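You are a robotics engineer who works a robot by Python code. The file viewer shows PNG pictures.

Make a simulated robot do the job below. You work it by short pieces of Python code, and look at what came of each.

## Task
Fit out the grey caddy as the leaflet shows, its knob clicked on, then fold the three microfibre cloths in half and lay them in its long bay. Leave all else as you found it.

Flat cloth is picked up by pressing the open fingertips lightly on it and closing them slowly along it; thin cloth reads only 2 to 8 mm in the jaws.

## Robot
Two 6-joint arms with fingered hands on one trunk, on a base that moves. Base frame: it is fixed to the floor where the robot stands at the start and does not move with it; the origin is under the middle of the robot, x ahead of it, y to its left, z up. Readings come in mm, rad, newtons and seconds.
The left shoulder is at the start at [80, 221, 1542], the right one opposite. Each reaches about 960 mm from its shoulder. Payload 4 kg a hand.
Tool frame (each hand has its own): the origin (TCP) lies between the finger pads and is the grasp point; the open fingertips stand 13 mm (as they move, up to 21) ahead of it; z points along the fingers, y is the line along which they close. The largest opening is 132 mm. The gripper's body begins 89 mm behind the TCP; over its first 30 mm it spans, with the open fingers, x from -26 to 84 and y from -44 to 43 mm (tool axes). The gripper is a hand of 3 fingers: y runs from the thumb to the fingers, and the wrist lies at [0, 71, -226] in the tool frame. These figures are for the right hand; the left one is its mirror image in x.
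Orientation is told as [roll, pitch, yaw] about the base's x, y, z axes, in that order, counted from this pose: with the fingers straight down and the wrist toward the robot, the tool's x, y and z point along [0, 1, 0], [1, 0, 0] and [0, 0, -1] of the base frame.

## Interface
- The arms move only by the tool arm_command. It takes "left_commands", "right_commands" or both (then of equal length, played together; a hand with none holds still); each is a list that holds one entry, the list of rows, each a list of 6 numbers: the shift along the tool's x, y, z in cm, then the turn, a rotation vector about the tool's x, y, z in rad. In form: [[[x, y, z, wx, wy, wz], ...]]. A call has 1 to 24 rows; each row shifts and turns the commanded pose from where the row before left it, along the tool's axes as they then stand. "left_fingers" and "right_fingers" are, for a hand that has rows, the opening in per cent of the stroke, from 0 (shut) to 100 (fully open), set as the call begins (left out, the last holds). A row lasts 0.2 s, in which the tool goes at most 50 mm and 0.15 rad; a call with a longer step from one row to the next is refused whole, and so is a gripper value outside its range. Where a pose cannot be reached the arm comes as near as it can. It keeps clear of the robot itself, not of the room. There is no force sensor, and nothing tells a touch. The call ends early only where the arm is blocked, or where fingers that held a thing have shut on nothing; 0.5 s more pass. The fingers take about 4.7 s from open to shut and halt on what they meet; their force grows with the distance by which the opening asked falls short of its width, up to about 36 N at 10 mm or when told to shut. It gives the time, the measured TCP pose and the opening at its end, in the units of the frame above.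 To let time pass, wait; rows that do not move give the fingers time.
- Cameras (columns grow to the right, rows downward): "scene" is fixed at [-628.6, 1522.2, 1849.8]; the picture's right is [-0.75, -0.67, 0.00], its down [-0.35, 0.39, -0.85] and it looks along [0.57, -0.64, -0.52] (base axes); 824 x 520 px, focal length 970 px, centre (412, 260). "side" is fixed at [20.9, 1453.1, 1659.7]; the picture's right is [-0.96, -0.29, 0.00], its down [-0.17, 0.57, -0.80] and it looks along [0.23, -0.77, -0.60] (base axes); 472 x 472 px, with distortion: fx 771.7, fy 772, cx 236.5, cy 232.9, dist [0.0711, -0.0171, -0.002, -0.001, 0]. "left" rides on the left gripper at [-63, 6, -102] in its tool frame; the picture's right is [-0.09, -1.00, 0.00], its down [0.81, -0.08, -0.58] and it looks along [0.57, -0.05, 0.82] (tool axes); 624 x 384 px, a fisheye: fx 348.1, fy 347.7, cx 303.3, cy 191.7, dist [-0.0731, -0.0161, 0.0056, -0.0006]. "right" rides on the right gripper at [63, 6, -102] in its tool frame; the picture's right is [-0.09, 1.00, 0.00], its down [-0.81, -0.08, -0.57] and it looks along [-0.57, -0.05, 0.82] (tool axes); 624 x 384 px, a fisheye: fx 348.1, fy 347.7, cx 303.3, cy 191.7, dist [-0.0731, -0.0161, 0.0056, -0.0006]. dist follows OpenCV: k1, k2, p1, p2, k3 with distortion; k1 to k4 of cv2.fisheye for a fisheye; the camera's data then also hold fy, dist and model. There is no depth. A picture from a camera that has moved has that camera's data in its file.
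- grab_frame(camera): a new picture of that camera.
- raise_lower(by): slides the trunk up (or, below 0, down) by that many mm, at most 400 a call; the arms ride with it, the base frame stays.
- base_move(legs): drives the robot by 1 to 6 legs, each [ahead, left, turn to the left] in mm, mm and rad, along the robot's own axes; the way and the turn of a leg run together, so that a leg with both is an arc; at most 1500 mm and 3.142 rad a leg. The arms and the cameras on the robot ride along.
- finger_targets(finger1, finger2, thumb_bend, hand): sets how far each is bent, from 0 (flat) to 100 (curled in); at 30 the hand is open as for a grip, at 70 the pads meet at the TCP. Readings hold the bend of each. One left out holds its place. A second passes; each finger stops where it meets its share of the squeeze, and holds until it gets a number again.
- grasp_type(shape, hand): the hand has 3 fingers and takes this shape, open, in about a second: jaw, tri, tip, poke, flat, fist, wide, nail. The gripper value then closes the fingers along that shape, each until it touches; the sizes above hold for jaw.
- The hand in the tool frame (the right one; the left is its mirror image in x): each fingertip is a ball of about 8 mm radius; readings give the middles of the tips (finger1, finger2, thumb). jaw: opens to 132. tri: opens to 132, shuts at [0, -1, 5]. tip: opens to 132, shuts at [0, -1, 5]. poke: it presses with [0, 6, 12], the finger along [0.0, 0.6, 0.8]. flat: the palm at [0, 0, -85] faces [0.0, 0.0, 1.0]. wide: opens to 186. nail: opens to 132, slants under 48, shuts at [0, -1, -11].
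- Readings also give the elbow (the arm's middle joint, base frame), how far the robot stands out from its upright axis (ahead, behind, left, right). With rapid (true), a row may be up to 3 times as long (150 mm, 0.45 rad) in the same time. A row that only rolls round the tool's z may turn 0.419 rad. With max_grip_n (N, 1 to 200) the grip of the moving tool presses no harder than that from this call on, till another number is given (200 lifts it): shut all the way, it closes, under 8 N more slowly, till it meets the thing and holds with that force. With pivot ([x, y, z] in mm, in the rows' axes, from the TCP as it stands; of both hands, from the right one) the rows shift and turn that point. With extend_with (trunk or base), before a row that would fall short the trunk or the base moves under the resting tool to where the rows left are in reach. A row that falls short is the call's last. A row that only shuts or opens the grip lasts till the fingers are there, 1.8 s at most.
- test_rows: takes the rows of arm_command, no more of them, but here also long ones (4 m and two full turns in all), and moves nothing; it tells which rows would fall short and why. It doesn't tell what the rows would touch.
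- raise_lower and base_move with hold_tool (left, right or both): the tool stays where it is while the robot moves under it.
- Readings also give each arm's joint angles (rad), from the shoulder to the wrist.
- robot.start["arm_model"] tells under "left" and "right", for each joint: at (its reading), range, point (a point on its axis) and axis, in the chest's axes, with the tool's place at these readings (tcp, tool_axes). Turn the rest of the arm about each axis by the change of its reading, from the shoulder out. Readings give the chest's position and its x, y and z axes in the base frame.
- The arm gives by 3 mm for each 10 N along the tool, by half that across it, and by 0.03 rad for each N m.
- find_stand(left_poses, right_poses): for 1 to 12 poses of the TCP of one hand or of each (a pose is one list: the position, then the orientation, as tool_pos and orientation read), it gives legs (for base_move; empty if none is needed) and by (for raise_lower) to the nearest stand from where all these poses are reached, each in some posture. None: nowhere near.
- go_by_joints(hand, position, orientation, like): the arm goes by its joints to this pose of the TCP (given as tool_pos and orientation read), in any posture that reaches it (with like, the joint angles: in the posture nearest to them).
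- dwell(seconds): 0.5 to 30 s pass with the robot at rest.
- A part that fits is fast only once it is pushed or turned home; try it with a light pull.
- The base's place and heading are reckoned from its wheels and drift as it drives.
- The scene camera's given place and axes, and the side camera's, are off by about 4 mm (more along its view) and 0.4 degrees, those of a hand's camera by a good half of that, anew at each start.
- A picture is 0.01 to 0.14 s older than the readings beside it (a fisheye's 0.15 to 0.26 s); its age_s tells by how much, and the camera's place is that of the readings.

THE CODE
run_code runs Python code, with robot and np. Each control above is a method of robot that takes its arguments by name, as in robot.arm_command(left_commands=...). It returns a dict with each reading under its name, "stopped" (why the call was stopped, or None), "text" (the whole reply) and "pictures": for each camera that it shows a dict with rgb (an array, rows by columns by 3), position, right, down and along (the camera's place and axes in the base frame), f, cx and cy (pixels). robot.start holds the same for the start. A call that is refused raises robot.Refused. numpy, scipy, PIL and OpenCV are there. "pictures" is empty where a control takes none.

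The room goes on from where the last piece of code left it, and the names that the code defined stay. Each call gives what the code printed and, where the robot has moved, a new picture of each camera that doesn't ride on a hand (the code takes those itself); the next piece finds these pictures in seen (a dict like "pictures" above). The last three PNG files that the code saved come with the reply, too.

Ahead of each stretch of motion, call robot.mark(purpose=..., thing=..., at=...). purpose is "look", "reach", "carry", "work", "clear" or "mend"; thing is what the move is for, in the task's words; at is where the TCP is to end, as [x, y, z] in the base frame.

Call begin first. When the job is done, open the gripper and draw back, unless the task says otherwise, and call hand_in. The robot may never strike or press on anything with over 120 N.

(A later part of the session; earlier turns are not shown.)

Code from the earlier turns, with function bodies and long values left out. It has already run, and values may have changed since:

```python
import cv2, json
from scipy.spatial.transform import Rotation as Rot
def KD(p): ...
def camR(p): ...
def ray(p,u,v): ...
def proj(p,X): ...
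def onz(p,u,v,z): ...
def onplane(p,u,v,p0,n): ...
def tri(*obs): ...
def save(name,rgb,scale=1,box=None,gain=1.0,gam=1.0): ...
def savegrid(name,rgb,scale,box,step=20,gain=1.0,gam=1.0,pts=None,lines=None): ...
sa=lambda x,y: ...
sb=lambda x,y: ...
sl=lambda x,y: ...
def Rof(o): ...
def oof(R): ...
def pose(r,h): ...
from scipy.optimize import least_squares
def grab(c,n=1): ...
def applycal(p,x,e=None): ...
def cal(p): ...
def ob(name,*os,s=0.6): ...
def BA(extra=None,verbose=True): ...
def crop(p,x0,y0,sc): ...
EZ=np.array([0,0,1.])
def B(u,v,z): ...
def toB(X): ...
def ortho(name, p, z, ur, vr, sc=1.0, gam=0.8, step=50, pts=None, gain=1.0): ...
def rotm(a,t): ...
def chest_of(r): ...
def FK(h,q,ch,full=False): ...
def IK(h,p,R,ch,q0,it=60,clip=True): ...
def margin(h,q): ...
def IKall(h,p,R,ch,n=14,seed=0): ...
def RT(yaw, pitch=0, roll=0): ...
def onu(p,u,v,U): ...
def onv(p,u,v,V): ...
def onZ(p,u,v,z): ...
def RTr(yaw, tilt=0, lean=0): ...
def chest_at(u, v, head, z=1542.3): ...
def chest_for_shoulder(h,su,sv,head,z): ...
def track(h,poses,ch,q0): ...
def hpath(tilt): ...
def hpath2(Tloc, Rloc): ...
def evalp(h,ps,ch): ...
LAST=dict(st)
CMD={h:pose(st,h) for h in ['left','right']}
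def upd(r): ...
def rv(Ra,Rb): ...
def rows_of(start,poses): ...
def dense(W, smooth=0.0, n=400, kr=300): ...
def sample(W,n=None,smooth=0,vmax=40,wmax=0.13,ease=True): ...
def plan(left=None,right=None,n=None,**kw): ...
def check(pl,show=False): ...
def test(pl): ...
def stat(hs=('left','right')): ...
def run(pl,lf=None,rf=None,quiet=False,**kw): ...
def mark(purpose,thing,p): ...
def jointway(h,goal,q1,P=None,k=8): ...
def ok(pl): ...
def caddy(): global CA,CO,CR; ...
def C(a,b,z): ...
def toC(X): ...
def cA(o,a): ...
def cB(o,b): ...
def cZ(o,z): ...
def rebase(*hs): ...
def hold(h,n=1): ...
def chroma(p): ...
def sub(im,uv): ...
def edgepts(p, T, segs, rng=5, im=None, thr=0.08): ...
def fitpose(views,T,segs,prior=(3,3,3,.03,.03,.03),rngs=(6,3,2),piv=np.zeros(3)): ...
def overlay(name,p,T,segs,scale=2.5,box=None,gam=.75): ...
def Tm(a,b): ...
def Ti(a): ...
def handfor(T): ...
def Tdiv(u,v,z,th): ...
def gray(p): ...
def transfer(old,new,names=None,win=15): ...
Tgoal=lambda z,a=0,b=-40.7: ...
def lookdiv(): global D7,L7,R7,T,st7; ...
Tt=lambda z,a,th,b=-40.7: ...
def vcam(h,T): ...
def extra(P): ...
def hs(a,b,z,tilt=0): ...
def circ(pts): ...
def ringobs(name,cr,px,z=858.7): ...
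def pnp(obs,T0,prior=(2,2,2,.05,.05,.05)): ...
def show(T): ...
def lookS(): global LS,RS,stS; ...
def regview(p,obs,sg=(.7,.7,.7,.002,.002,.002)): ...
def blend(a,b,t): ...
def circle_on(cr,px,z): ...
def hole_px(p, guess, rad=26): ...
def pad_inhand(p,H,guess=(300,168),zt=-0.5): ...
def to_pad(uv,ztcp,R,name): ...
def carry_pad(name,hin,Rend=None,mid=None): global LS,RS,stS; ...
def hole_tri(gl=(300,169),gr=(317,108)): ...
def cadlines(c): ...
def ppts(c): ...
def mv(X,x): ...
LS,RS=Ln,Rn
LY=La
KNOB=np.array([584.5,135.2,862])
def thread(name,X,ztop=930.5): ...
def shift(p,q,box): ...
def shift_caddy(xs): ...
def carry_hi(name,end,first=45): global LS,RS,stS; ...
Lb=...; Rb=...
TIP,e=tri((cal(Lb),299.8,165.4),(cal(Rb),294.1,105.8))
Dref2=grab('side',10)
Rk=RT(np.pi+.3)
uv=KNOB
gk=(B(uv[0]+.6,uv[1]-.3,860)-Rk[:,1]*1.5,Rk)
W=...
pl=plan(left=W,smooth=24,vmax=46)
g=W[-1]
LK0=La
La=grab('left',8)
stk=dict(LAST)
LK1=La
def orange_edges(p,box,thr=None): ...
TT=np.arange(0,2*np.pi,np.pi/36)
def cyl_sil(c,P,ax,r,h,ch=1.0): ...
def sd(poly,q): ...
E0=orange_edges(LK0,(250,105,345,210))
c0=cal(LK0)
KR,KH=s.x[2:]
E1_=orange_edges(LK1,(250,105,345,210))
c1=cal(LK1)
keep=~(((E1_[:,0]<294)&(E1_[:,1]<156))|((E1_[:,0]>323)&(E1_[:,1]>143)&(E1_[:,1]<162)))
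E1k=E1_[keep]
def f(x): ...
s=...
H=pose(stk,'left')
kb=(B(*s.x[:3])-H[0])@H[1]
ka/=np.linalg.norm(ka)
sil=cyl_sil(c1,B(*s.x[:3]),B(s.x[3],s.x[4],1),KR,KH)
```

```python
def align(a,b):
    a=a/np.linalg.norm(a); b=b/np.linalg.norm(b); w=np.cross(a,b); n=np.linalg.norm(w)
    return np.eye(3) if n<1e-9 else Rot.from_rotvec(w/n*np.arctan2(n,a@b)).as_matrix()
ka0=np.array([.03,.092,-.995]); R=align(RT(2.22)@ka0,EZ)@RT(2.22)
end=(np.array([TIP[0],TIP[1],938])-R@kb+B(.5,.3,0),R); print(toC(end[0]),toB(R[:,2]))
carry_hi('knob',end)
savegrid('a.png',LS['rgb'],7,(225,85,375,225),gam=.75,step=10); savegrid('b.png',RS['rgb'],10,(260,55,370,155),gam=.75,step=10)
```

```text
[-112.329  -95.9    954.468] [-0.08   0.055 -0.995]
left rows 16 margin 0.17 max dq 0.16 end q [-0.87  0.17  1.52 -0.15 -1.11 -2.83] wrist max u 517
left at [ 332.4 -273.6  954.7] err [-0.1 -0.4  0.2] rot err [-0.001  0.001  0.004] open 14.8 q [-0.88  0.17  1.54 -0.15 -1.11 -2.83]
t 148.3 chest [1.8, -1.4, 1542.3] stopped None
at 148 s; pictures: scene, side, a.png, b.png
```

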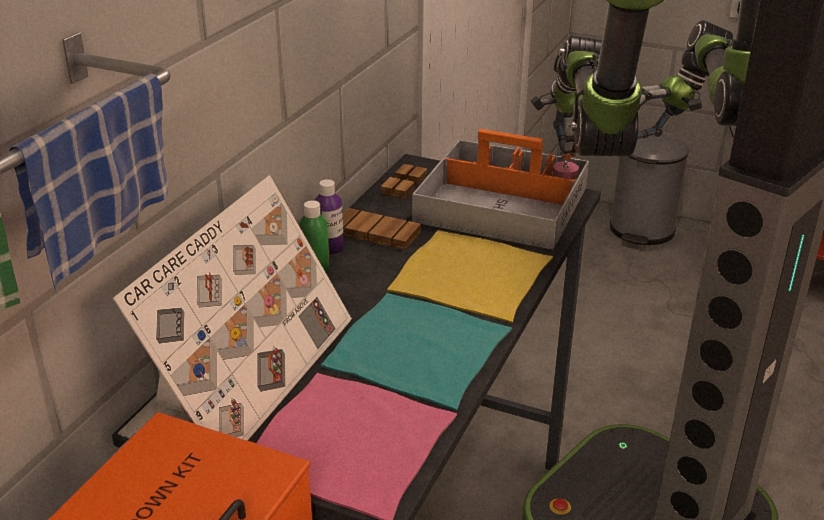

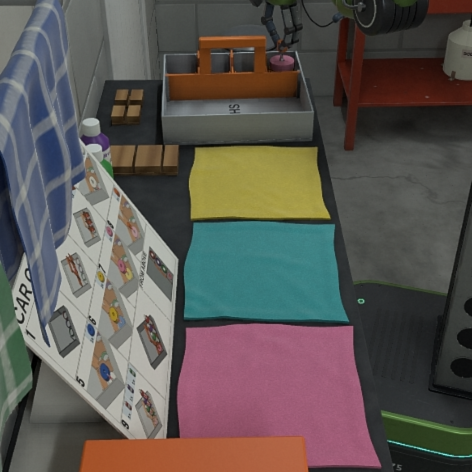

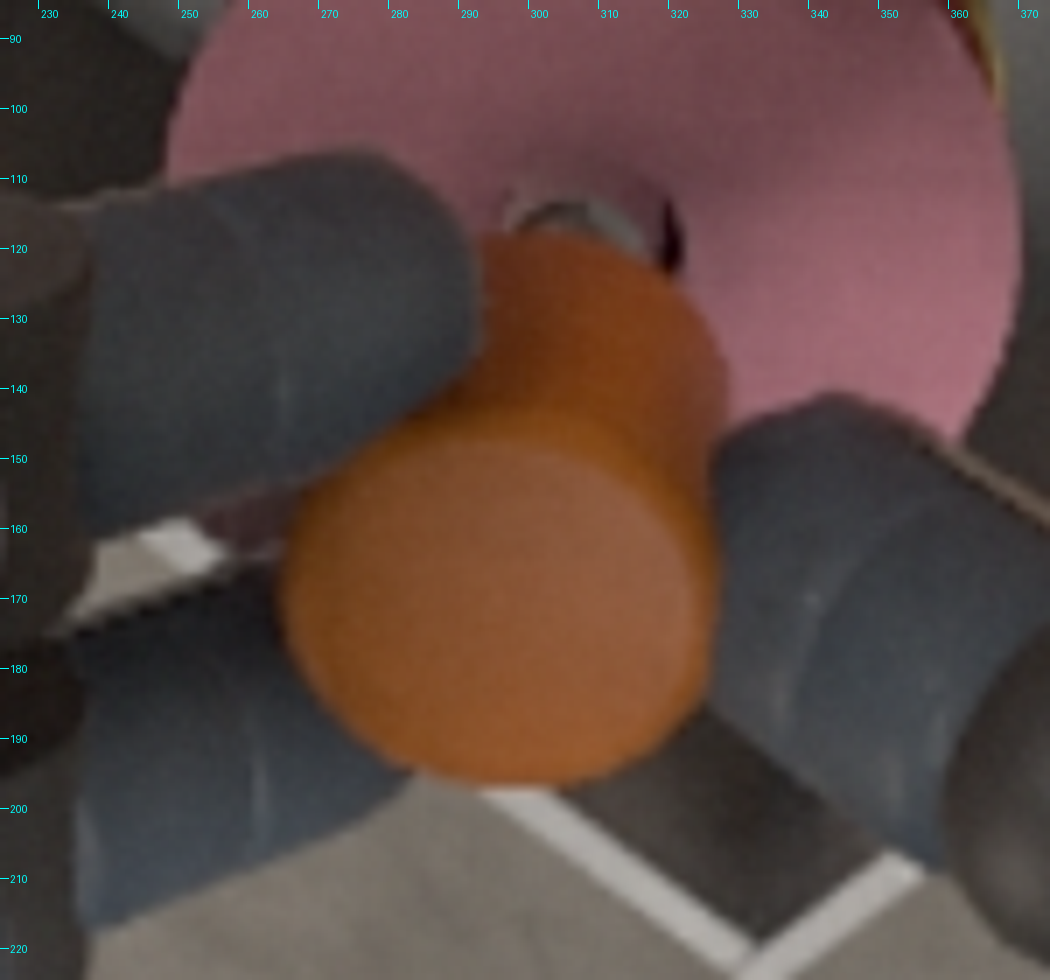

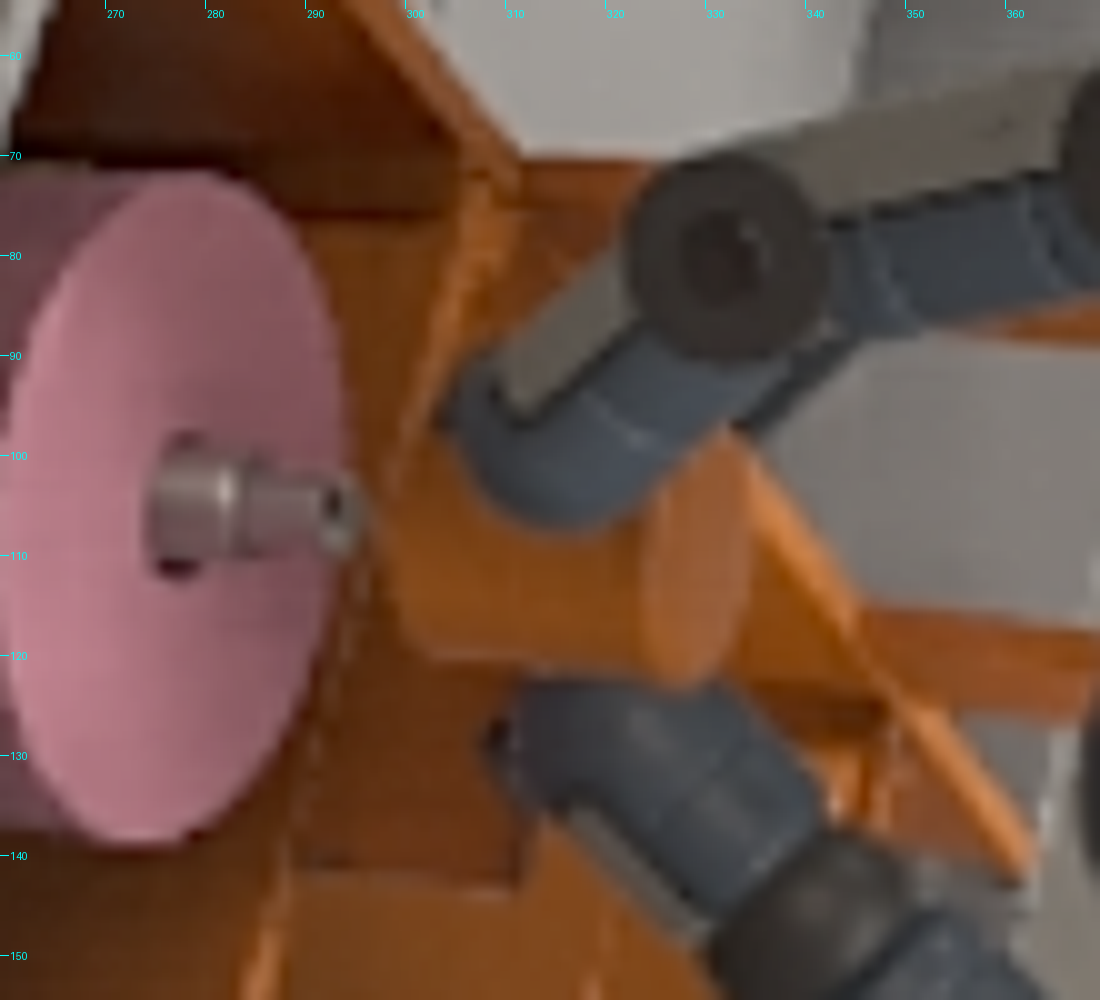

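```python
cl,cr=cal(LS),cal(RS)
EL=np.array([(264.3,170),(272,187.3),(284,194.8),(299,197),(313,194),(324,185),(327.3,167),(329,141),(325.5,130),(318,122.5),(303,117.5),(294,118),(267.5,155)])
ER=np.array([(303,120.3),(310,121),(318,122),(335,108),(327,123.3),(332,97.3),(298.5,106),(299.3,114),(301,118.8)])
def numjac(f,hs): return lambda x:np.stack([(f(x+np.eye(len(hs))[i]*h)-f(x-np.eye(len(hs))[i]*h))/2/h for i,h in enumerate(hs)],1)
def f(x):
    P=C(x[0],x[1],x[2]); ax=CR@np.array([x[3],x[4],1]); ax/=np.linalg.norm(ax); top=P+ax*x[6]
    return np.r_[sd(cyl_sil(cl,P,ax,x[5],x[6]),EL)/.5,sd(cyl_sil(cr,P,ax,x[5],x[6]),ER)/.4,(proj(cr,top)-[329.4,110.3])/.4,(proj(cl,top)-[295.5,171])/1.,(x[5]-10.9)/.3,(x[6]-21.5)/1]
s=least_squares(f,[-113.2,-94.4,938,0,0,10.9,21.5],jac=numjac(f,[.05,.05,.05,.003,.003,.05,.05]),x_scale=[1,1,1,.05,.05,.3,1]); x=s.x; print(x.round(3),s.fun.round(1)); print(np.sqrt(np.diag(np.linalg.inv(s.jac.T@s.jac))).round(3)); print('tip',toC(TIP).round(2))
P=C(*x[:3]); ax=CR@np.array([x[3],x[4],1]); kfit=x
sl_=cyl_sil(cl,P,ax,x[5],x[6]); sr_=cyl_sil(cr,P,ax,x[5],x[6])
savegrid('a.png',LS['rgb'],7,(225,85,375,225),gam=.75,step=10,lines=[list(sl_)+[sl_[0]]],pts=[proj(cl,np.r_[TIP[:2],z]) for z in(917.5,927.4)]); savegrid('b.png',RS['rgb'],12,(270,75,350,145),gam=.7,step=10,lines=[list(sr_)+[sr_[0]]],pts=[proj(cr,np.r_[TIP[:2],z]) for z in(917.5,927.4,938,959)])
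Dm=grab('side',10)
for nm,bx in [('NL',(155,100,185,130)),('NR',(298,98,325,125))]: print(nm,shift(Dref2,Dm,bx))
```

```text
[-113.921  -94.216  937.151    0.001   -0.009   11.007   21.313] [-0.1  1.1  0.7 -0.5 -0.4 -0.5 -2.8 -1.3  0.2  0.6  0.4  0.4  0.1  1.9  1.3  1.1  1.3  1.5 -1.3 -0.3 -1.1  0.6  0.5 -3.6  0.2  2.2  0.4 -0.2]
[0.203 0.173 0.236 0.019 0.014 0.077 0.329]
tip [-113.21  -94.45  927.4 ]
NL (array([0.  , 0.02], dtype=float32), 1.0)
NR (array([ 0.01, -0.14], dtype=float32), 0.983)
at 148 s; pictures: a.png, b.png
```

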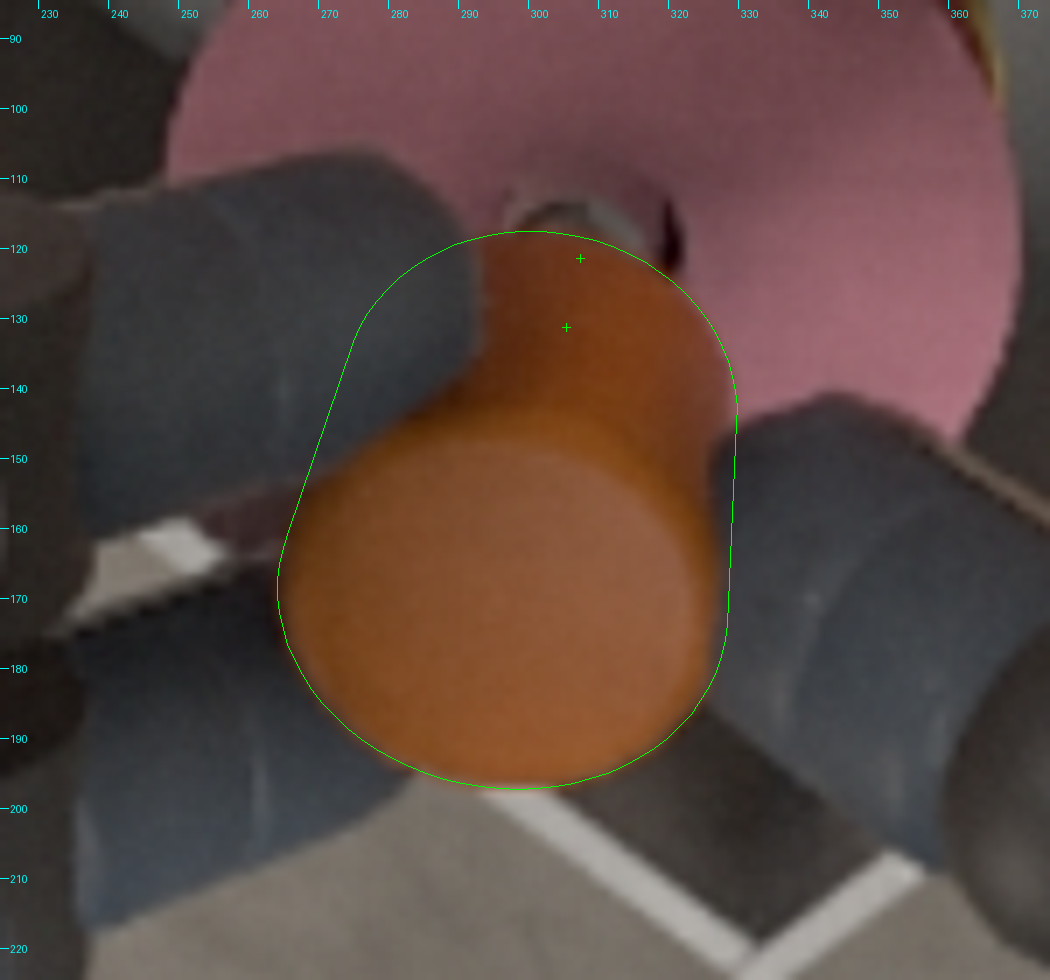

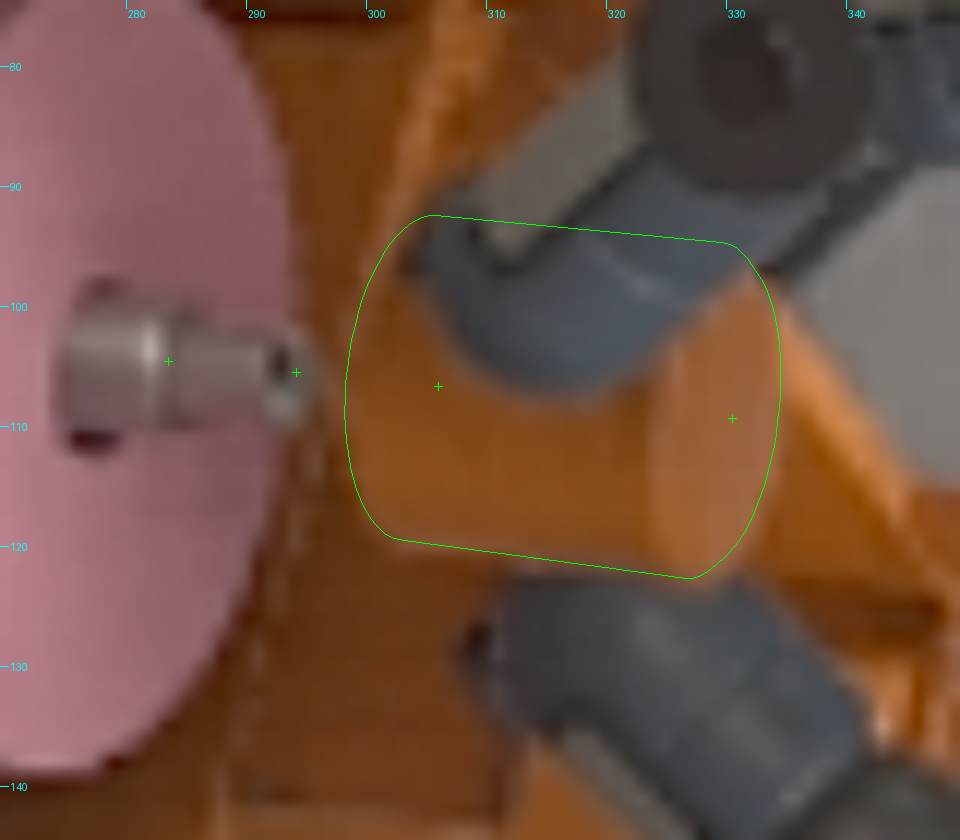

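```python
H0=CMD['left']; dl=CR@np.array([.65,.1,0]); HK=(H0[0]+dl,H0[1])
def knob_to(ds):
    pl={'left':[(HK[0]+[0,0,-d],HK[1]) for d in ds]}; r=run(pl); 
    global Lk,Rk_
    Lk=grab('left',4); Rk_=grab('right',6); Rk_['e']=RS['e']; c=cal(Rk_)
    savegrid('a.png',Lk['rgb'],5,(215,75,385,235),gam=.75,step=10); savegrid('b.png',Rk_['rgb'],10,(250,65,350,150),gam=.7,step=10,lines=[list(cyl_sil(c,np.r_[TIP[:2],917.5],EZ,11,21.3))])
    print(LAST['left_fingertips'])
mark('work','knob',HK[0]+[0,0,-20]); knob_to([5,9,12.5,16,19.5,21])
```

```text
left at [ 332.5 -273.3  936.7] err [-0.6 -0.3  3.2] rot err [-0.003 -0.001  0.004] open 15.2 q [-0.88  0.17  1.48 -0.15 -1.06 -2.82]
t 149.8 chest [1.0, -0.9, 1542.4] stopped None
[[-11.9, 11.9, 4.0], [12.0, 12.3, 5.0], [0.1, -14.3, 1.8]]
at 150 s; pictures: scene, side, a.png, b.png
```

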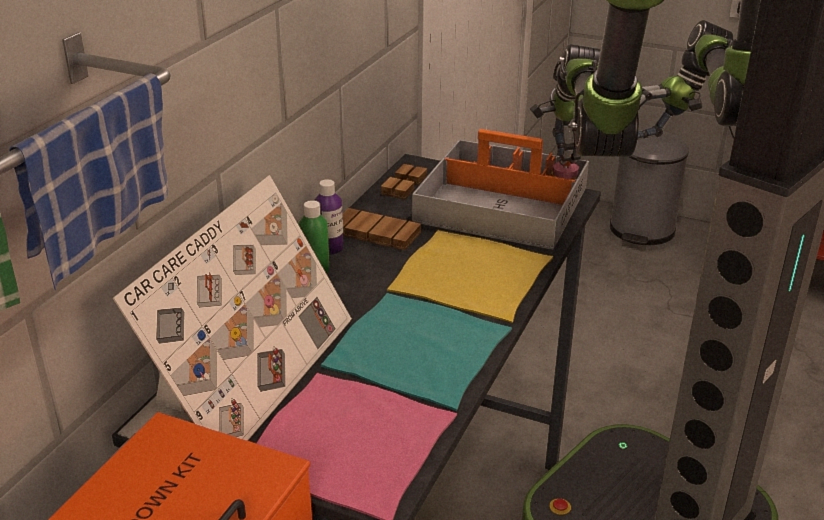

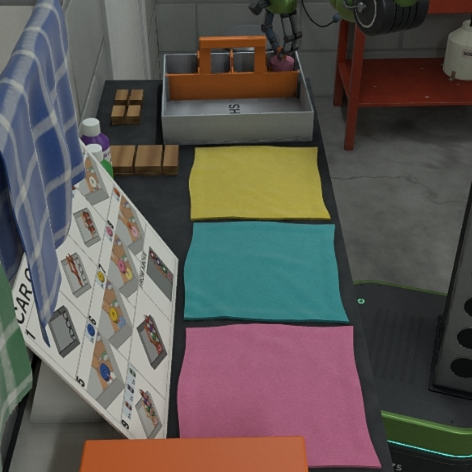

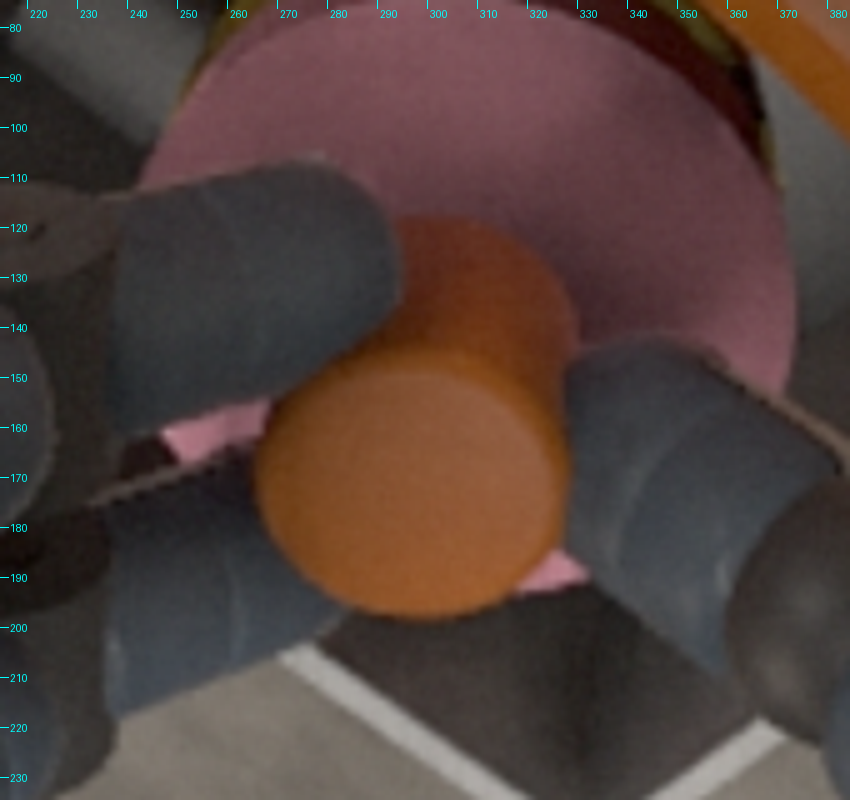

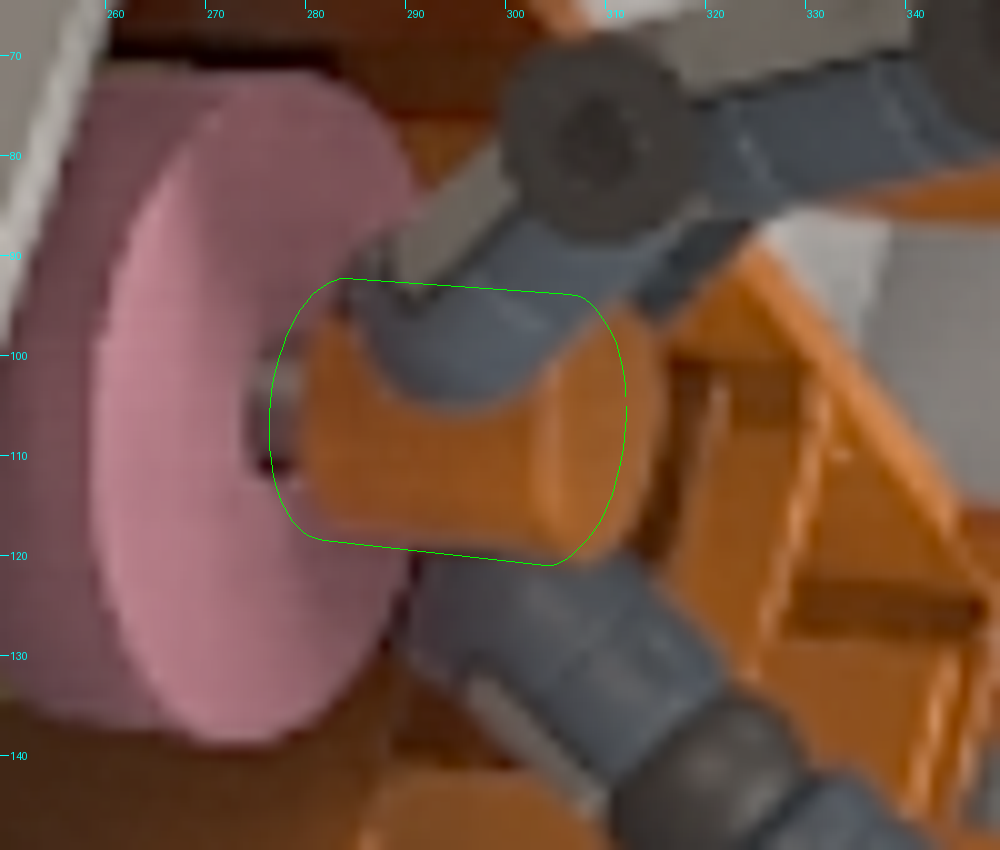

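```python
knob_to([23,25,26.5])
```

```text
left at [ 332.8 -273.8  935.1] err [-0.4 -0.8  7.1] rot err [-0.005 -0.002  0.004] open 15.8 q [-0.88  0.17  1.48 -0.15 -1.05 -2.82]
t 150.8 chest [0.0, -0.5, 1542.4] stopped None
[[-11.9, 11.9, 4.0], [13.2, 12.2, 4.3], [0.1, -14.1, 2.1]]
at 151 s; pictures: scene, side, a.png, b.png
```

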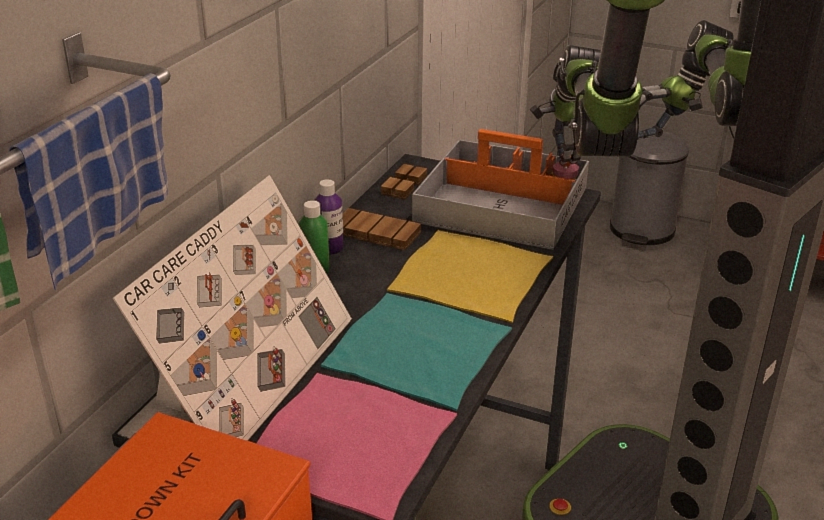

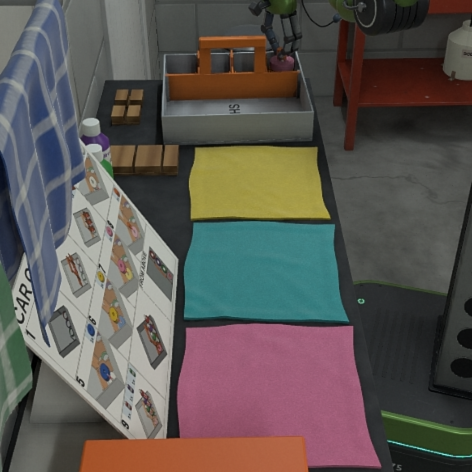

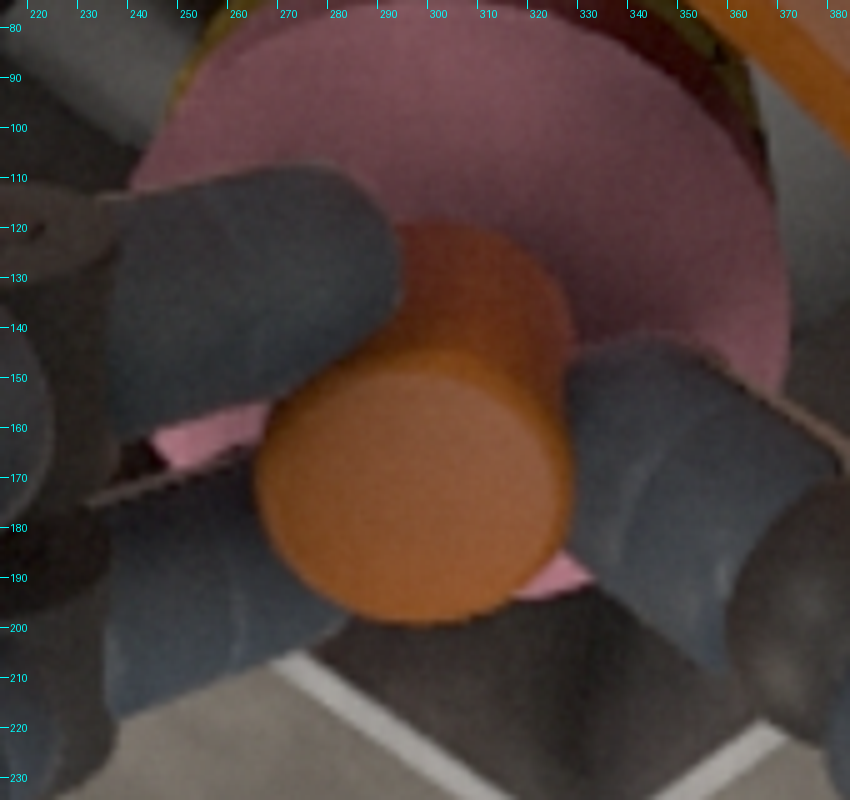

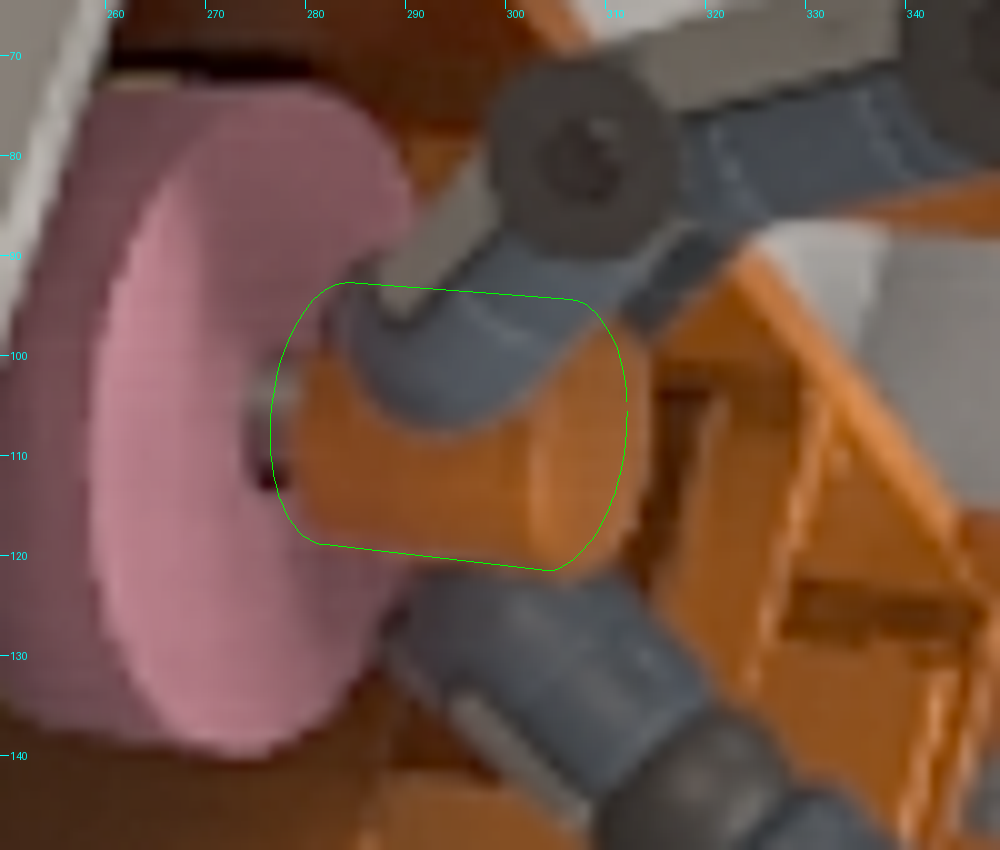

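```python
knob_to([28.5,30.5,32])
```

```text
left at [ 333.2 -274.6  934.2] err [ 0.1 -1.6 11.7] rot err [-0.005 -0.003  0.004] open 16.8 q [-0.88  0.17  1.47 -0.16 -1.04 -2.82]
t 151.7 chest [-0.7, 0.1, 1542.5] stopped None
[[-11.5, 13.0, 4.4], [12.1, 13.3, 4.7], [0.1, -13.2, 1.3]]
at 152 s; pictures: scene, side, a.png, b.png
```

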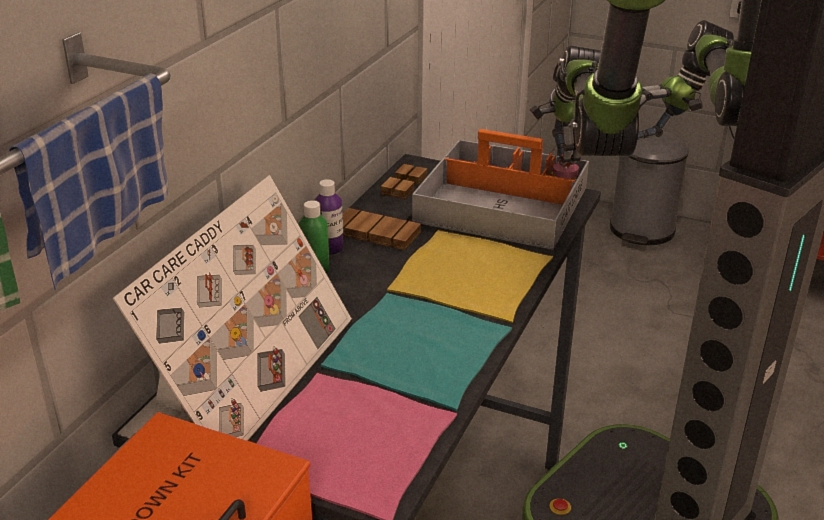

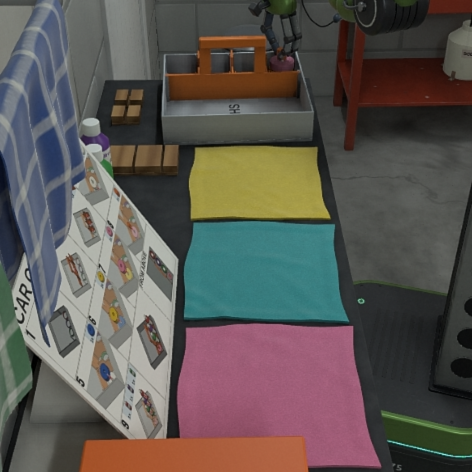

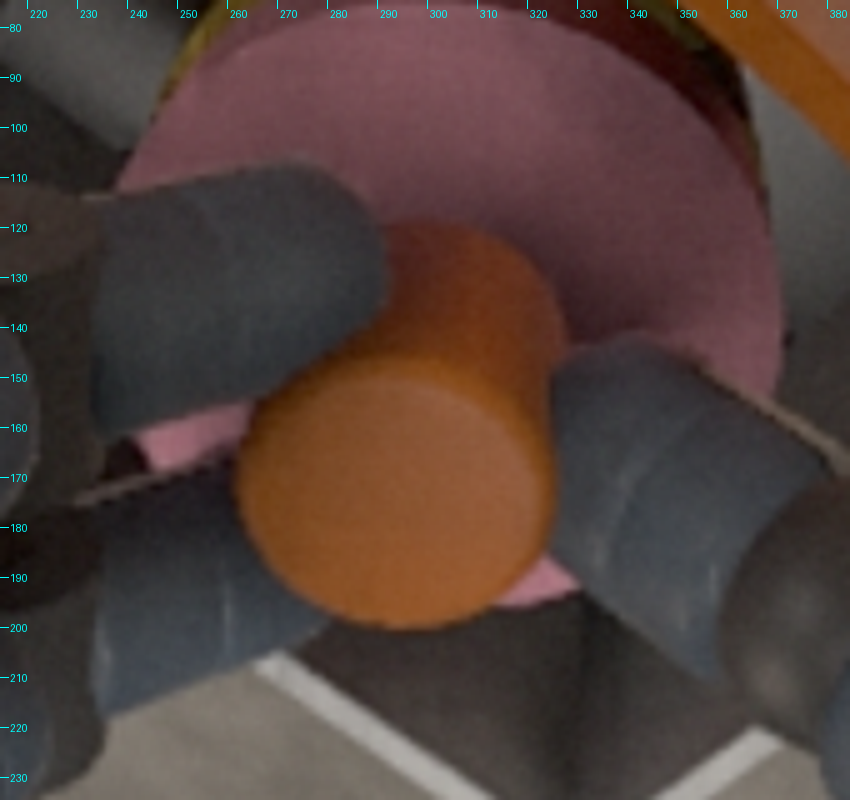

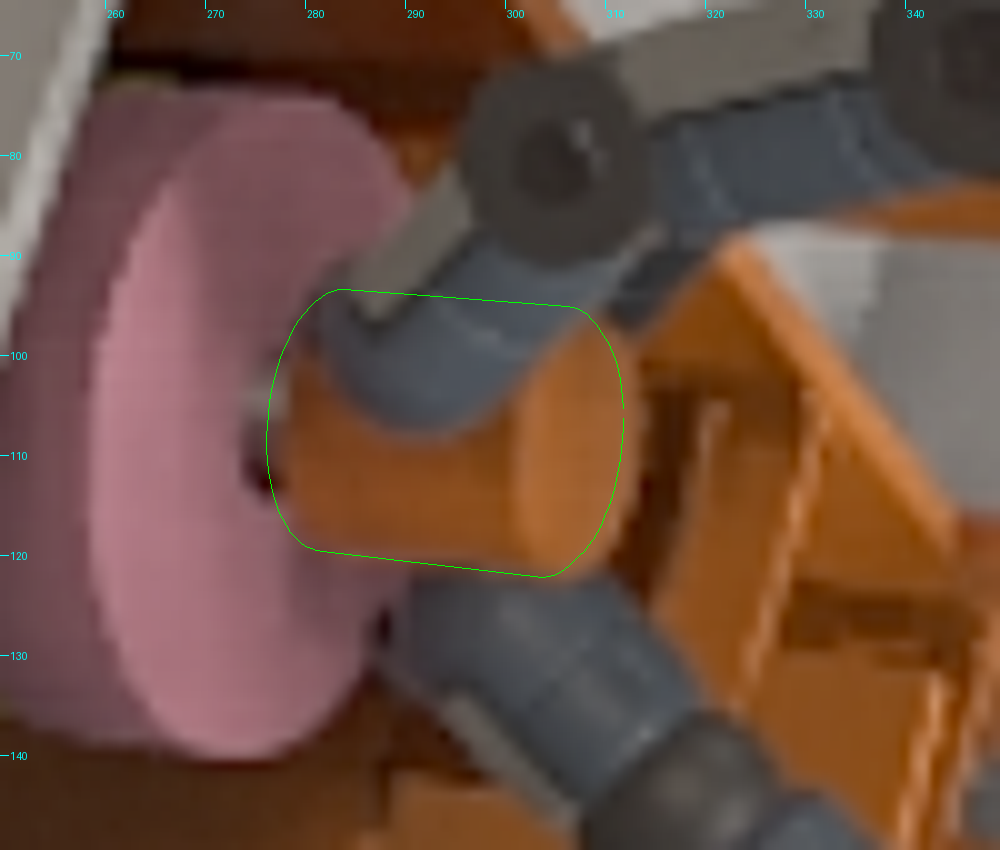

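```python
Rk3=Rk_; knob_to([34,36])
```

```text
left at [ 333.5 -274.9  933.6] err [ 0.3 -1.9 15.1] rot err [-0.007 -0.001  0.005] open 17.2 q [-0.87  0.18  1.46 -0.15 -1.04 -2.82]
t 152.4 chest [-1.7, 0.7, 1542.6] stopped None
[[-11.5, 13.0, 4.4], [11.7, 14.6, 3.6], [0.1, -13.2, 1.3]]
at 152 s; pictures: scene, side, a.png, b.png
```

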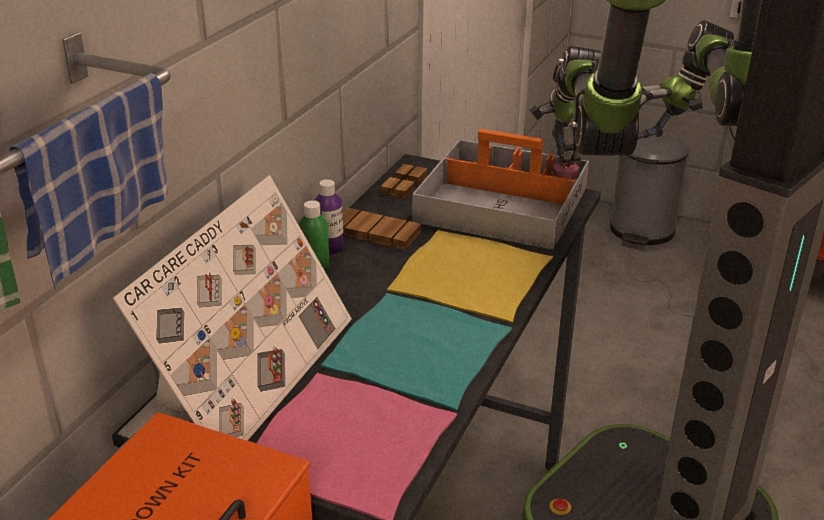

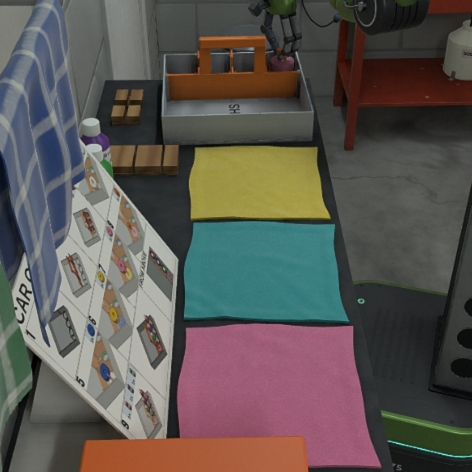

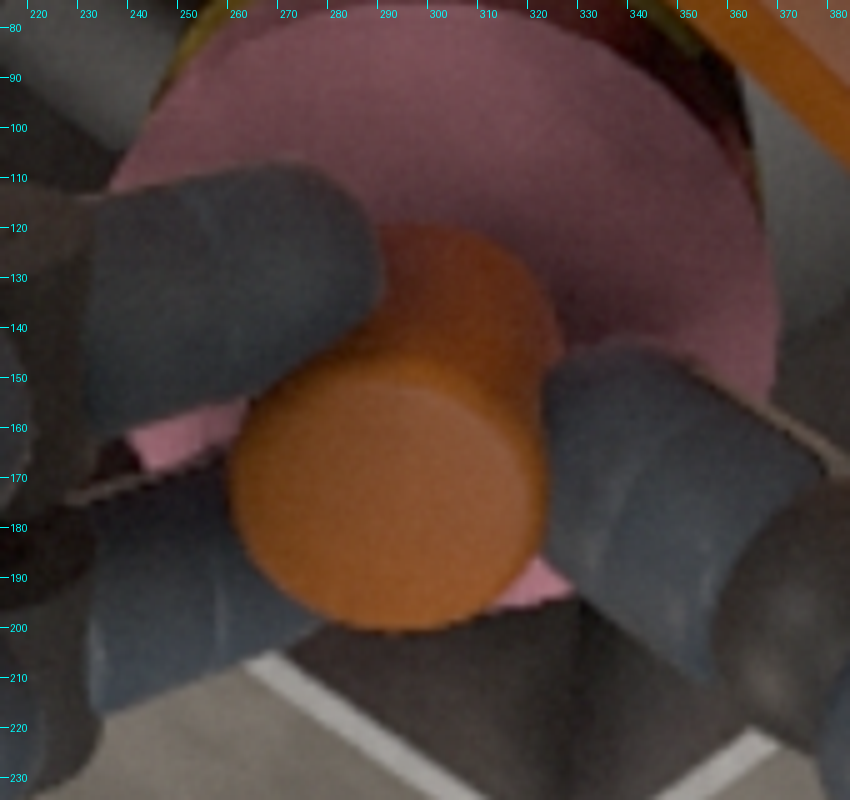

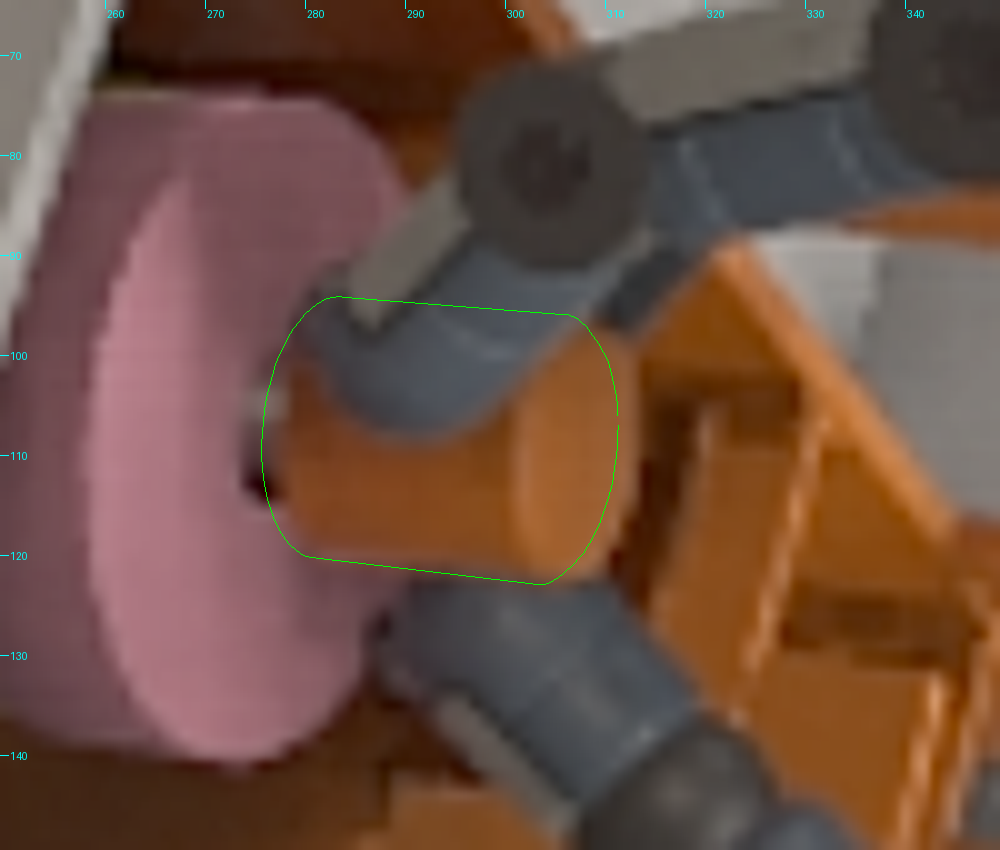

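```python
Rk4=Rk_; mark('work','knob',HK[0]+[0,0,-16]); knob_to([29,21,17.5,16])
```

```text
left at [ 332.3 -271.9  936.5] err [-0.8  1.  -2. ] rot err [0.003 0.002 0.002] open 16.0 q [-0.88  0.16  1.49 -0.15 -1.07 -2.82]
t 153.7 chest [2.2, -1.6, 1542.1] stopped None
[[-11.5, 13.0, 4.4], [12.2, 13.2, 4.8], [-0.5, -14.2, 1.7]]
at 154 s; pictures: scene, side, a.png, b.png
```

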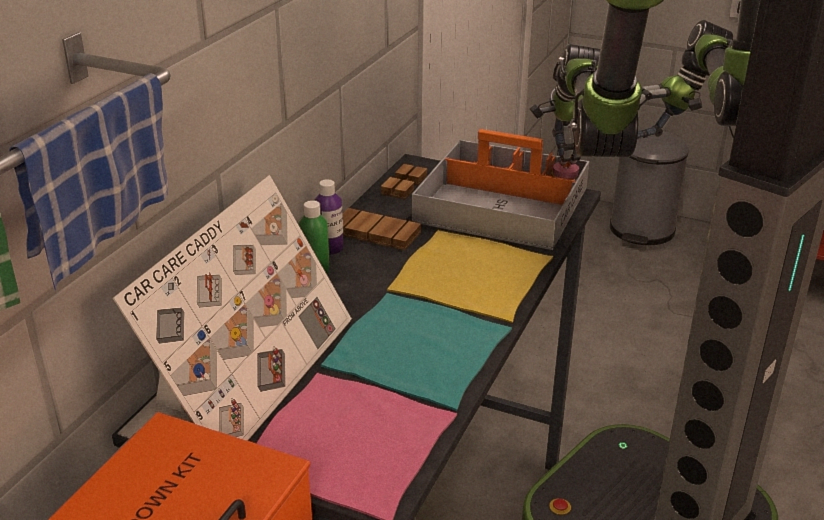

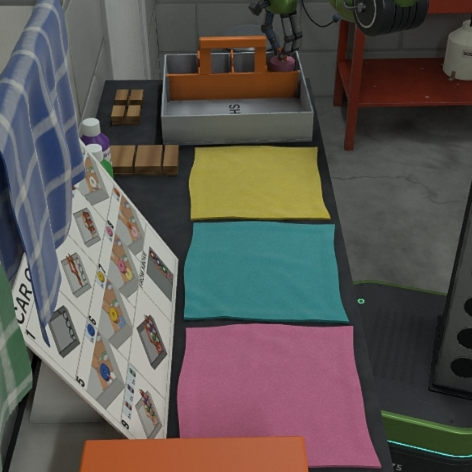

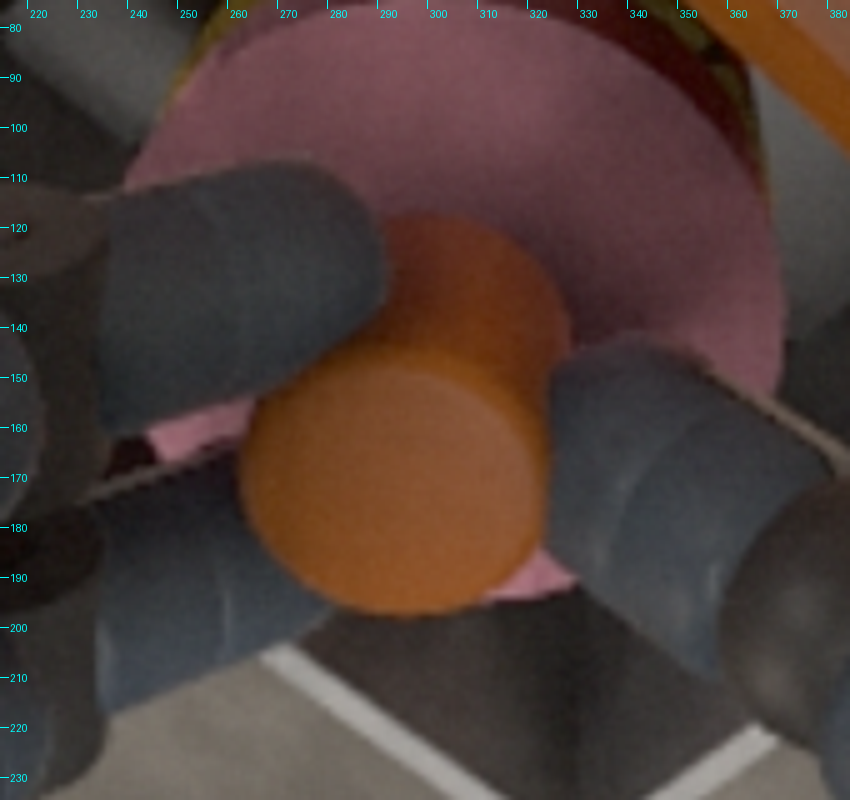

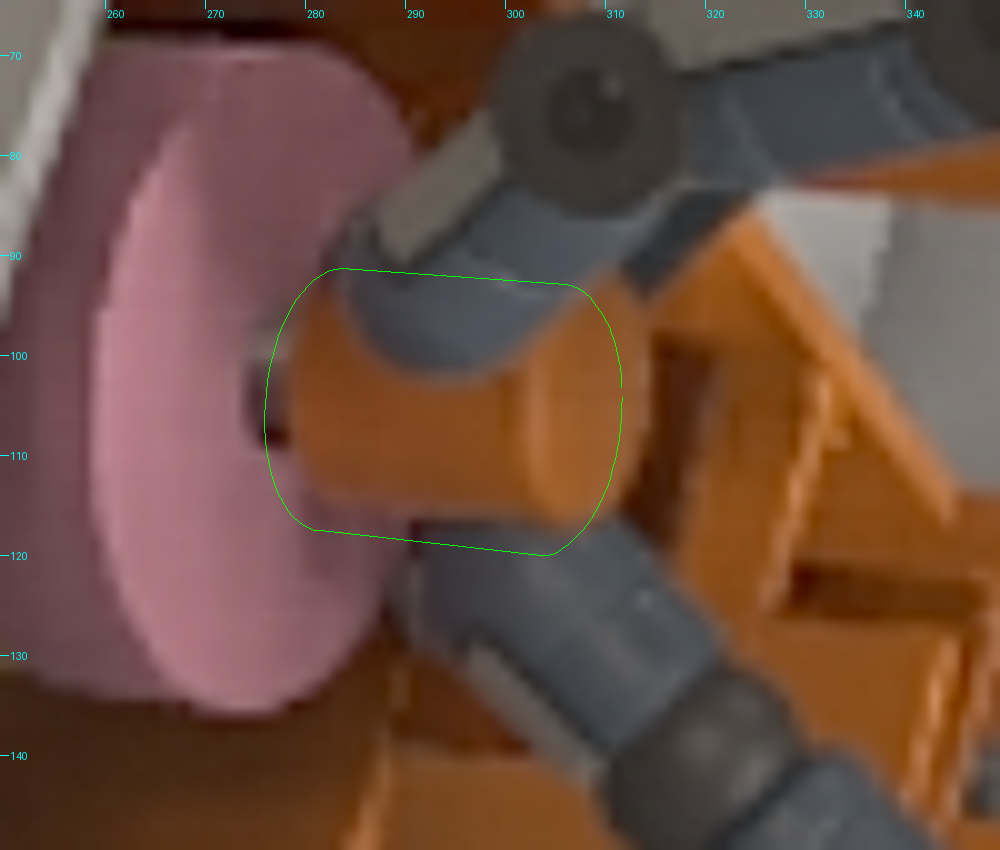

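```python
mark('clear','knob',HK[0]+[0,0,-18.3])
run({'left':[(HK[0]+[0,0,-18.3],HK[1])]},lf=29)
Lb=grab('left',6); Rb=grab('right',6); Rb['e']=RS['e']; c=cal(Rb)
savegrid('a.png',Rb['rgb'],6,(210,50,380,220),gam=.7,step=10,lines=[list(cyl_sil(c,np.r_[TIP[:2],919],EZ,11,21.3))],pts=ppts(c))
savegrid('b.png',LY['rgb'],3,(280,0,624,384),gam=.7,step=10)
savegrid('c.png',LK0['rgb'],2,(0,0,624,384),gam=.7,step=20)
Dm=grab('side',10)
for nm,bx in [('NL',(155,100,185,130)),('NR',(298,98,325,125)),('FL',(157,45,190,80))]: print(nm,shift(Dref2,Dm,bx))
```

```text
left at [ 333.6 -273.3  936.4] err [ 0.4 -0.3  0.2] rot err [-0.     0.002  0.005] open 29.2 q [-0.87  0.17  1.48 -0.15 -1.06 -2.82]
t 154.6 chest [1.8, -1.3, 1542.3] stopped None
NL (array([-0.17,  0.09], dtype=float32), 0.995)
NR (array([-0.12,  0.16], dtype=float32), 0.974)
FL (array([0.05, 0.12], dtype=float32), 0.99)
at 155 s; pictures: scene, side, a.png, b.png, c.png
```

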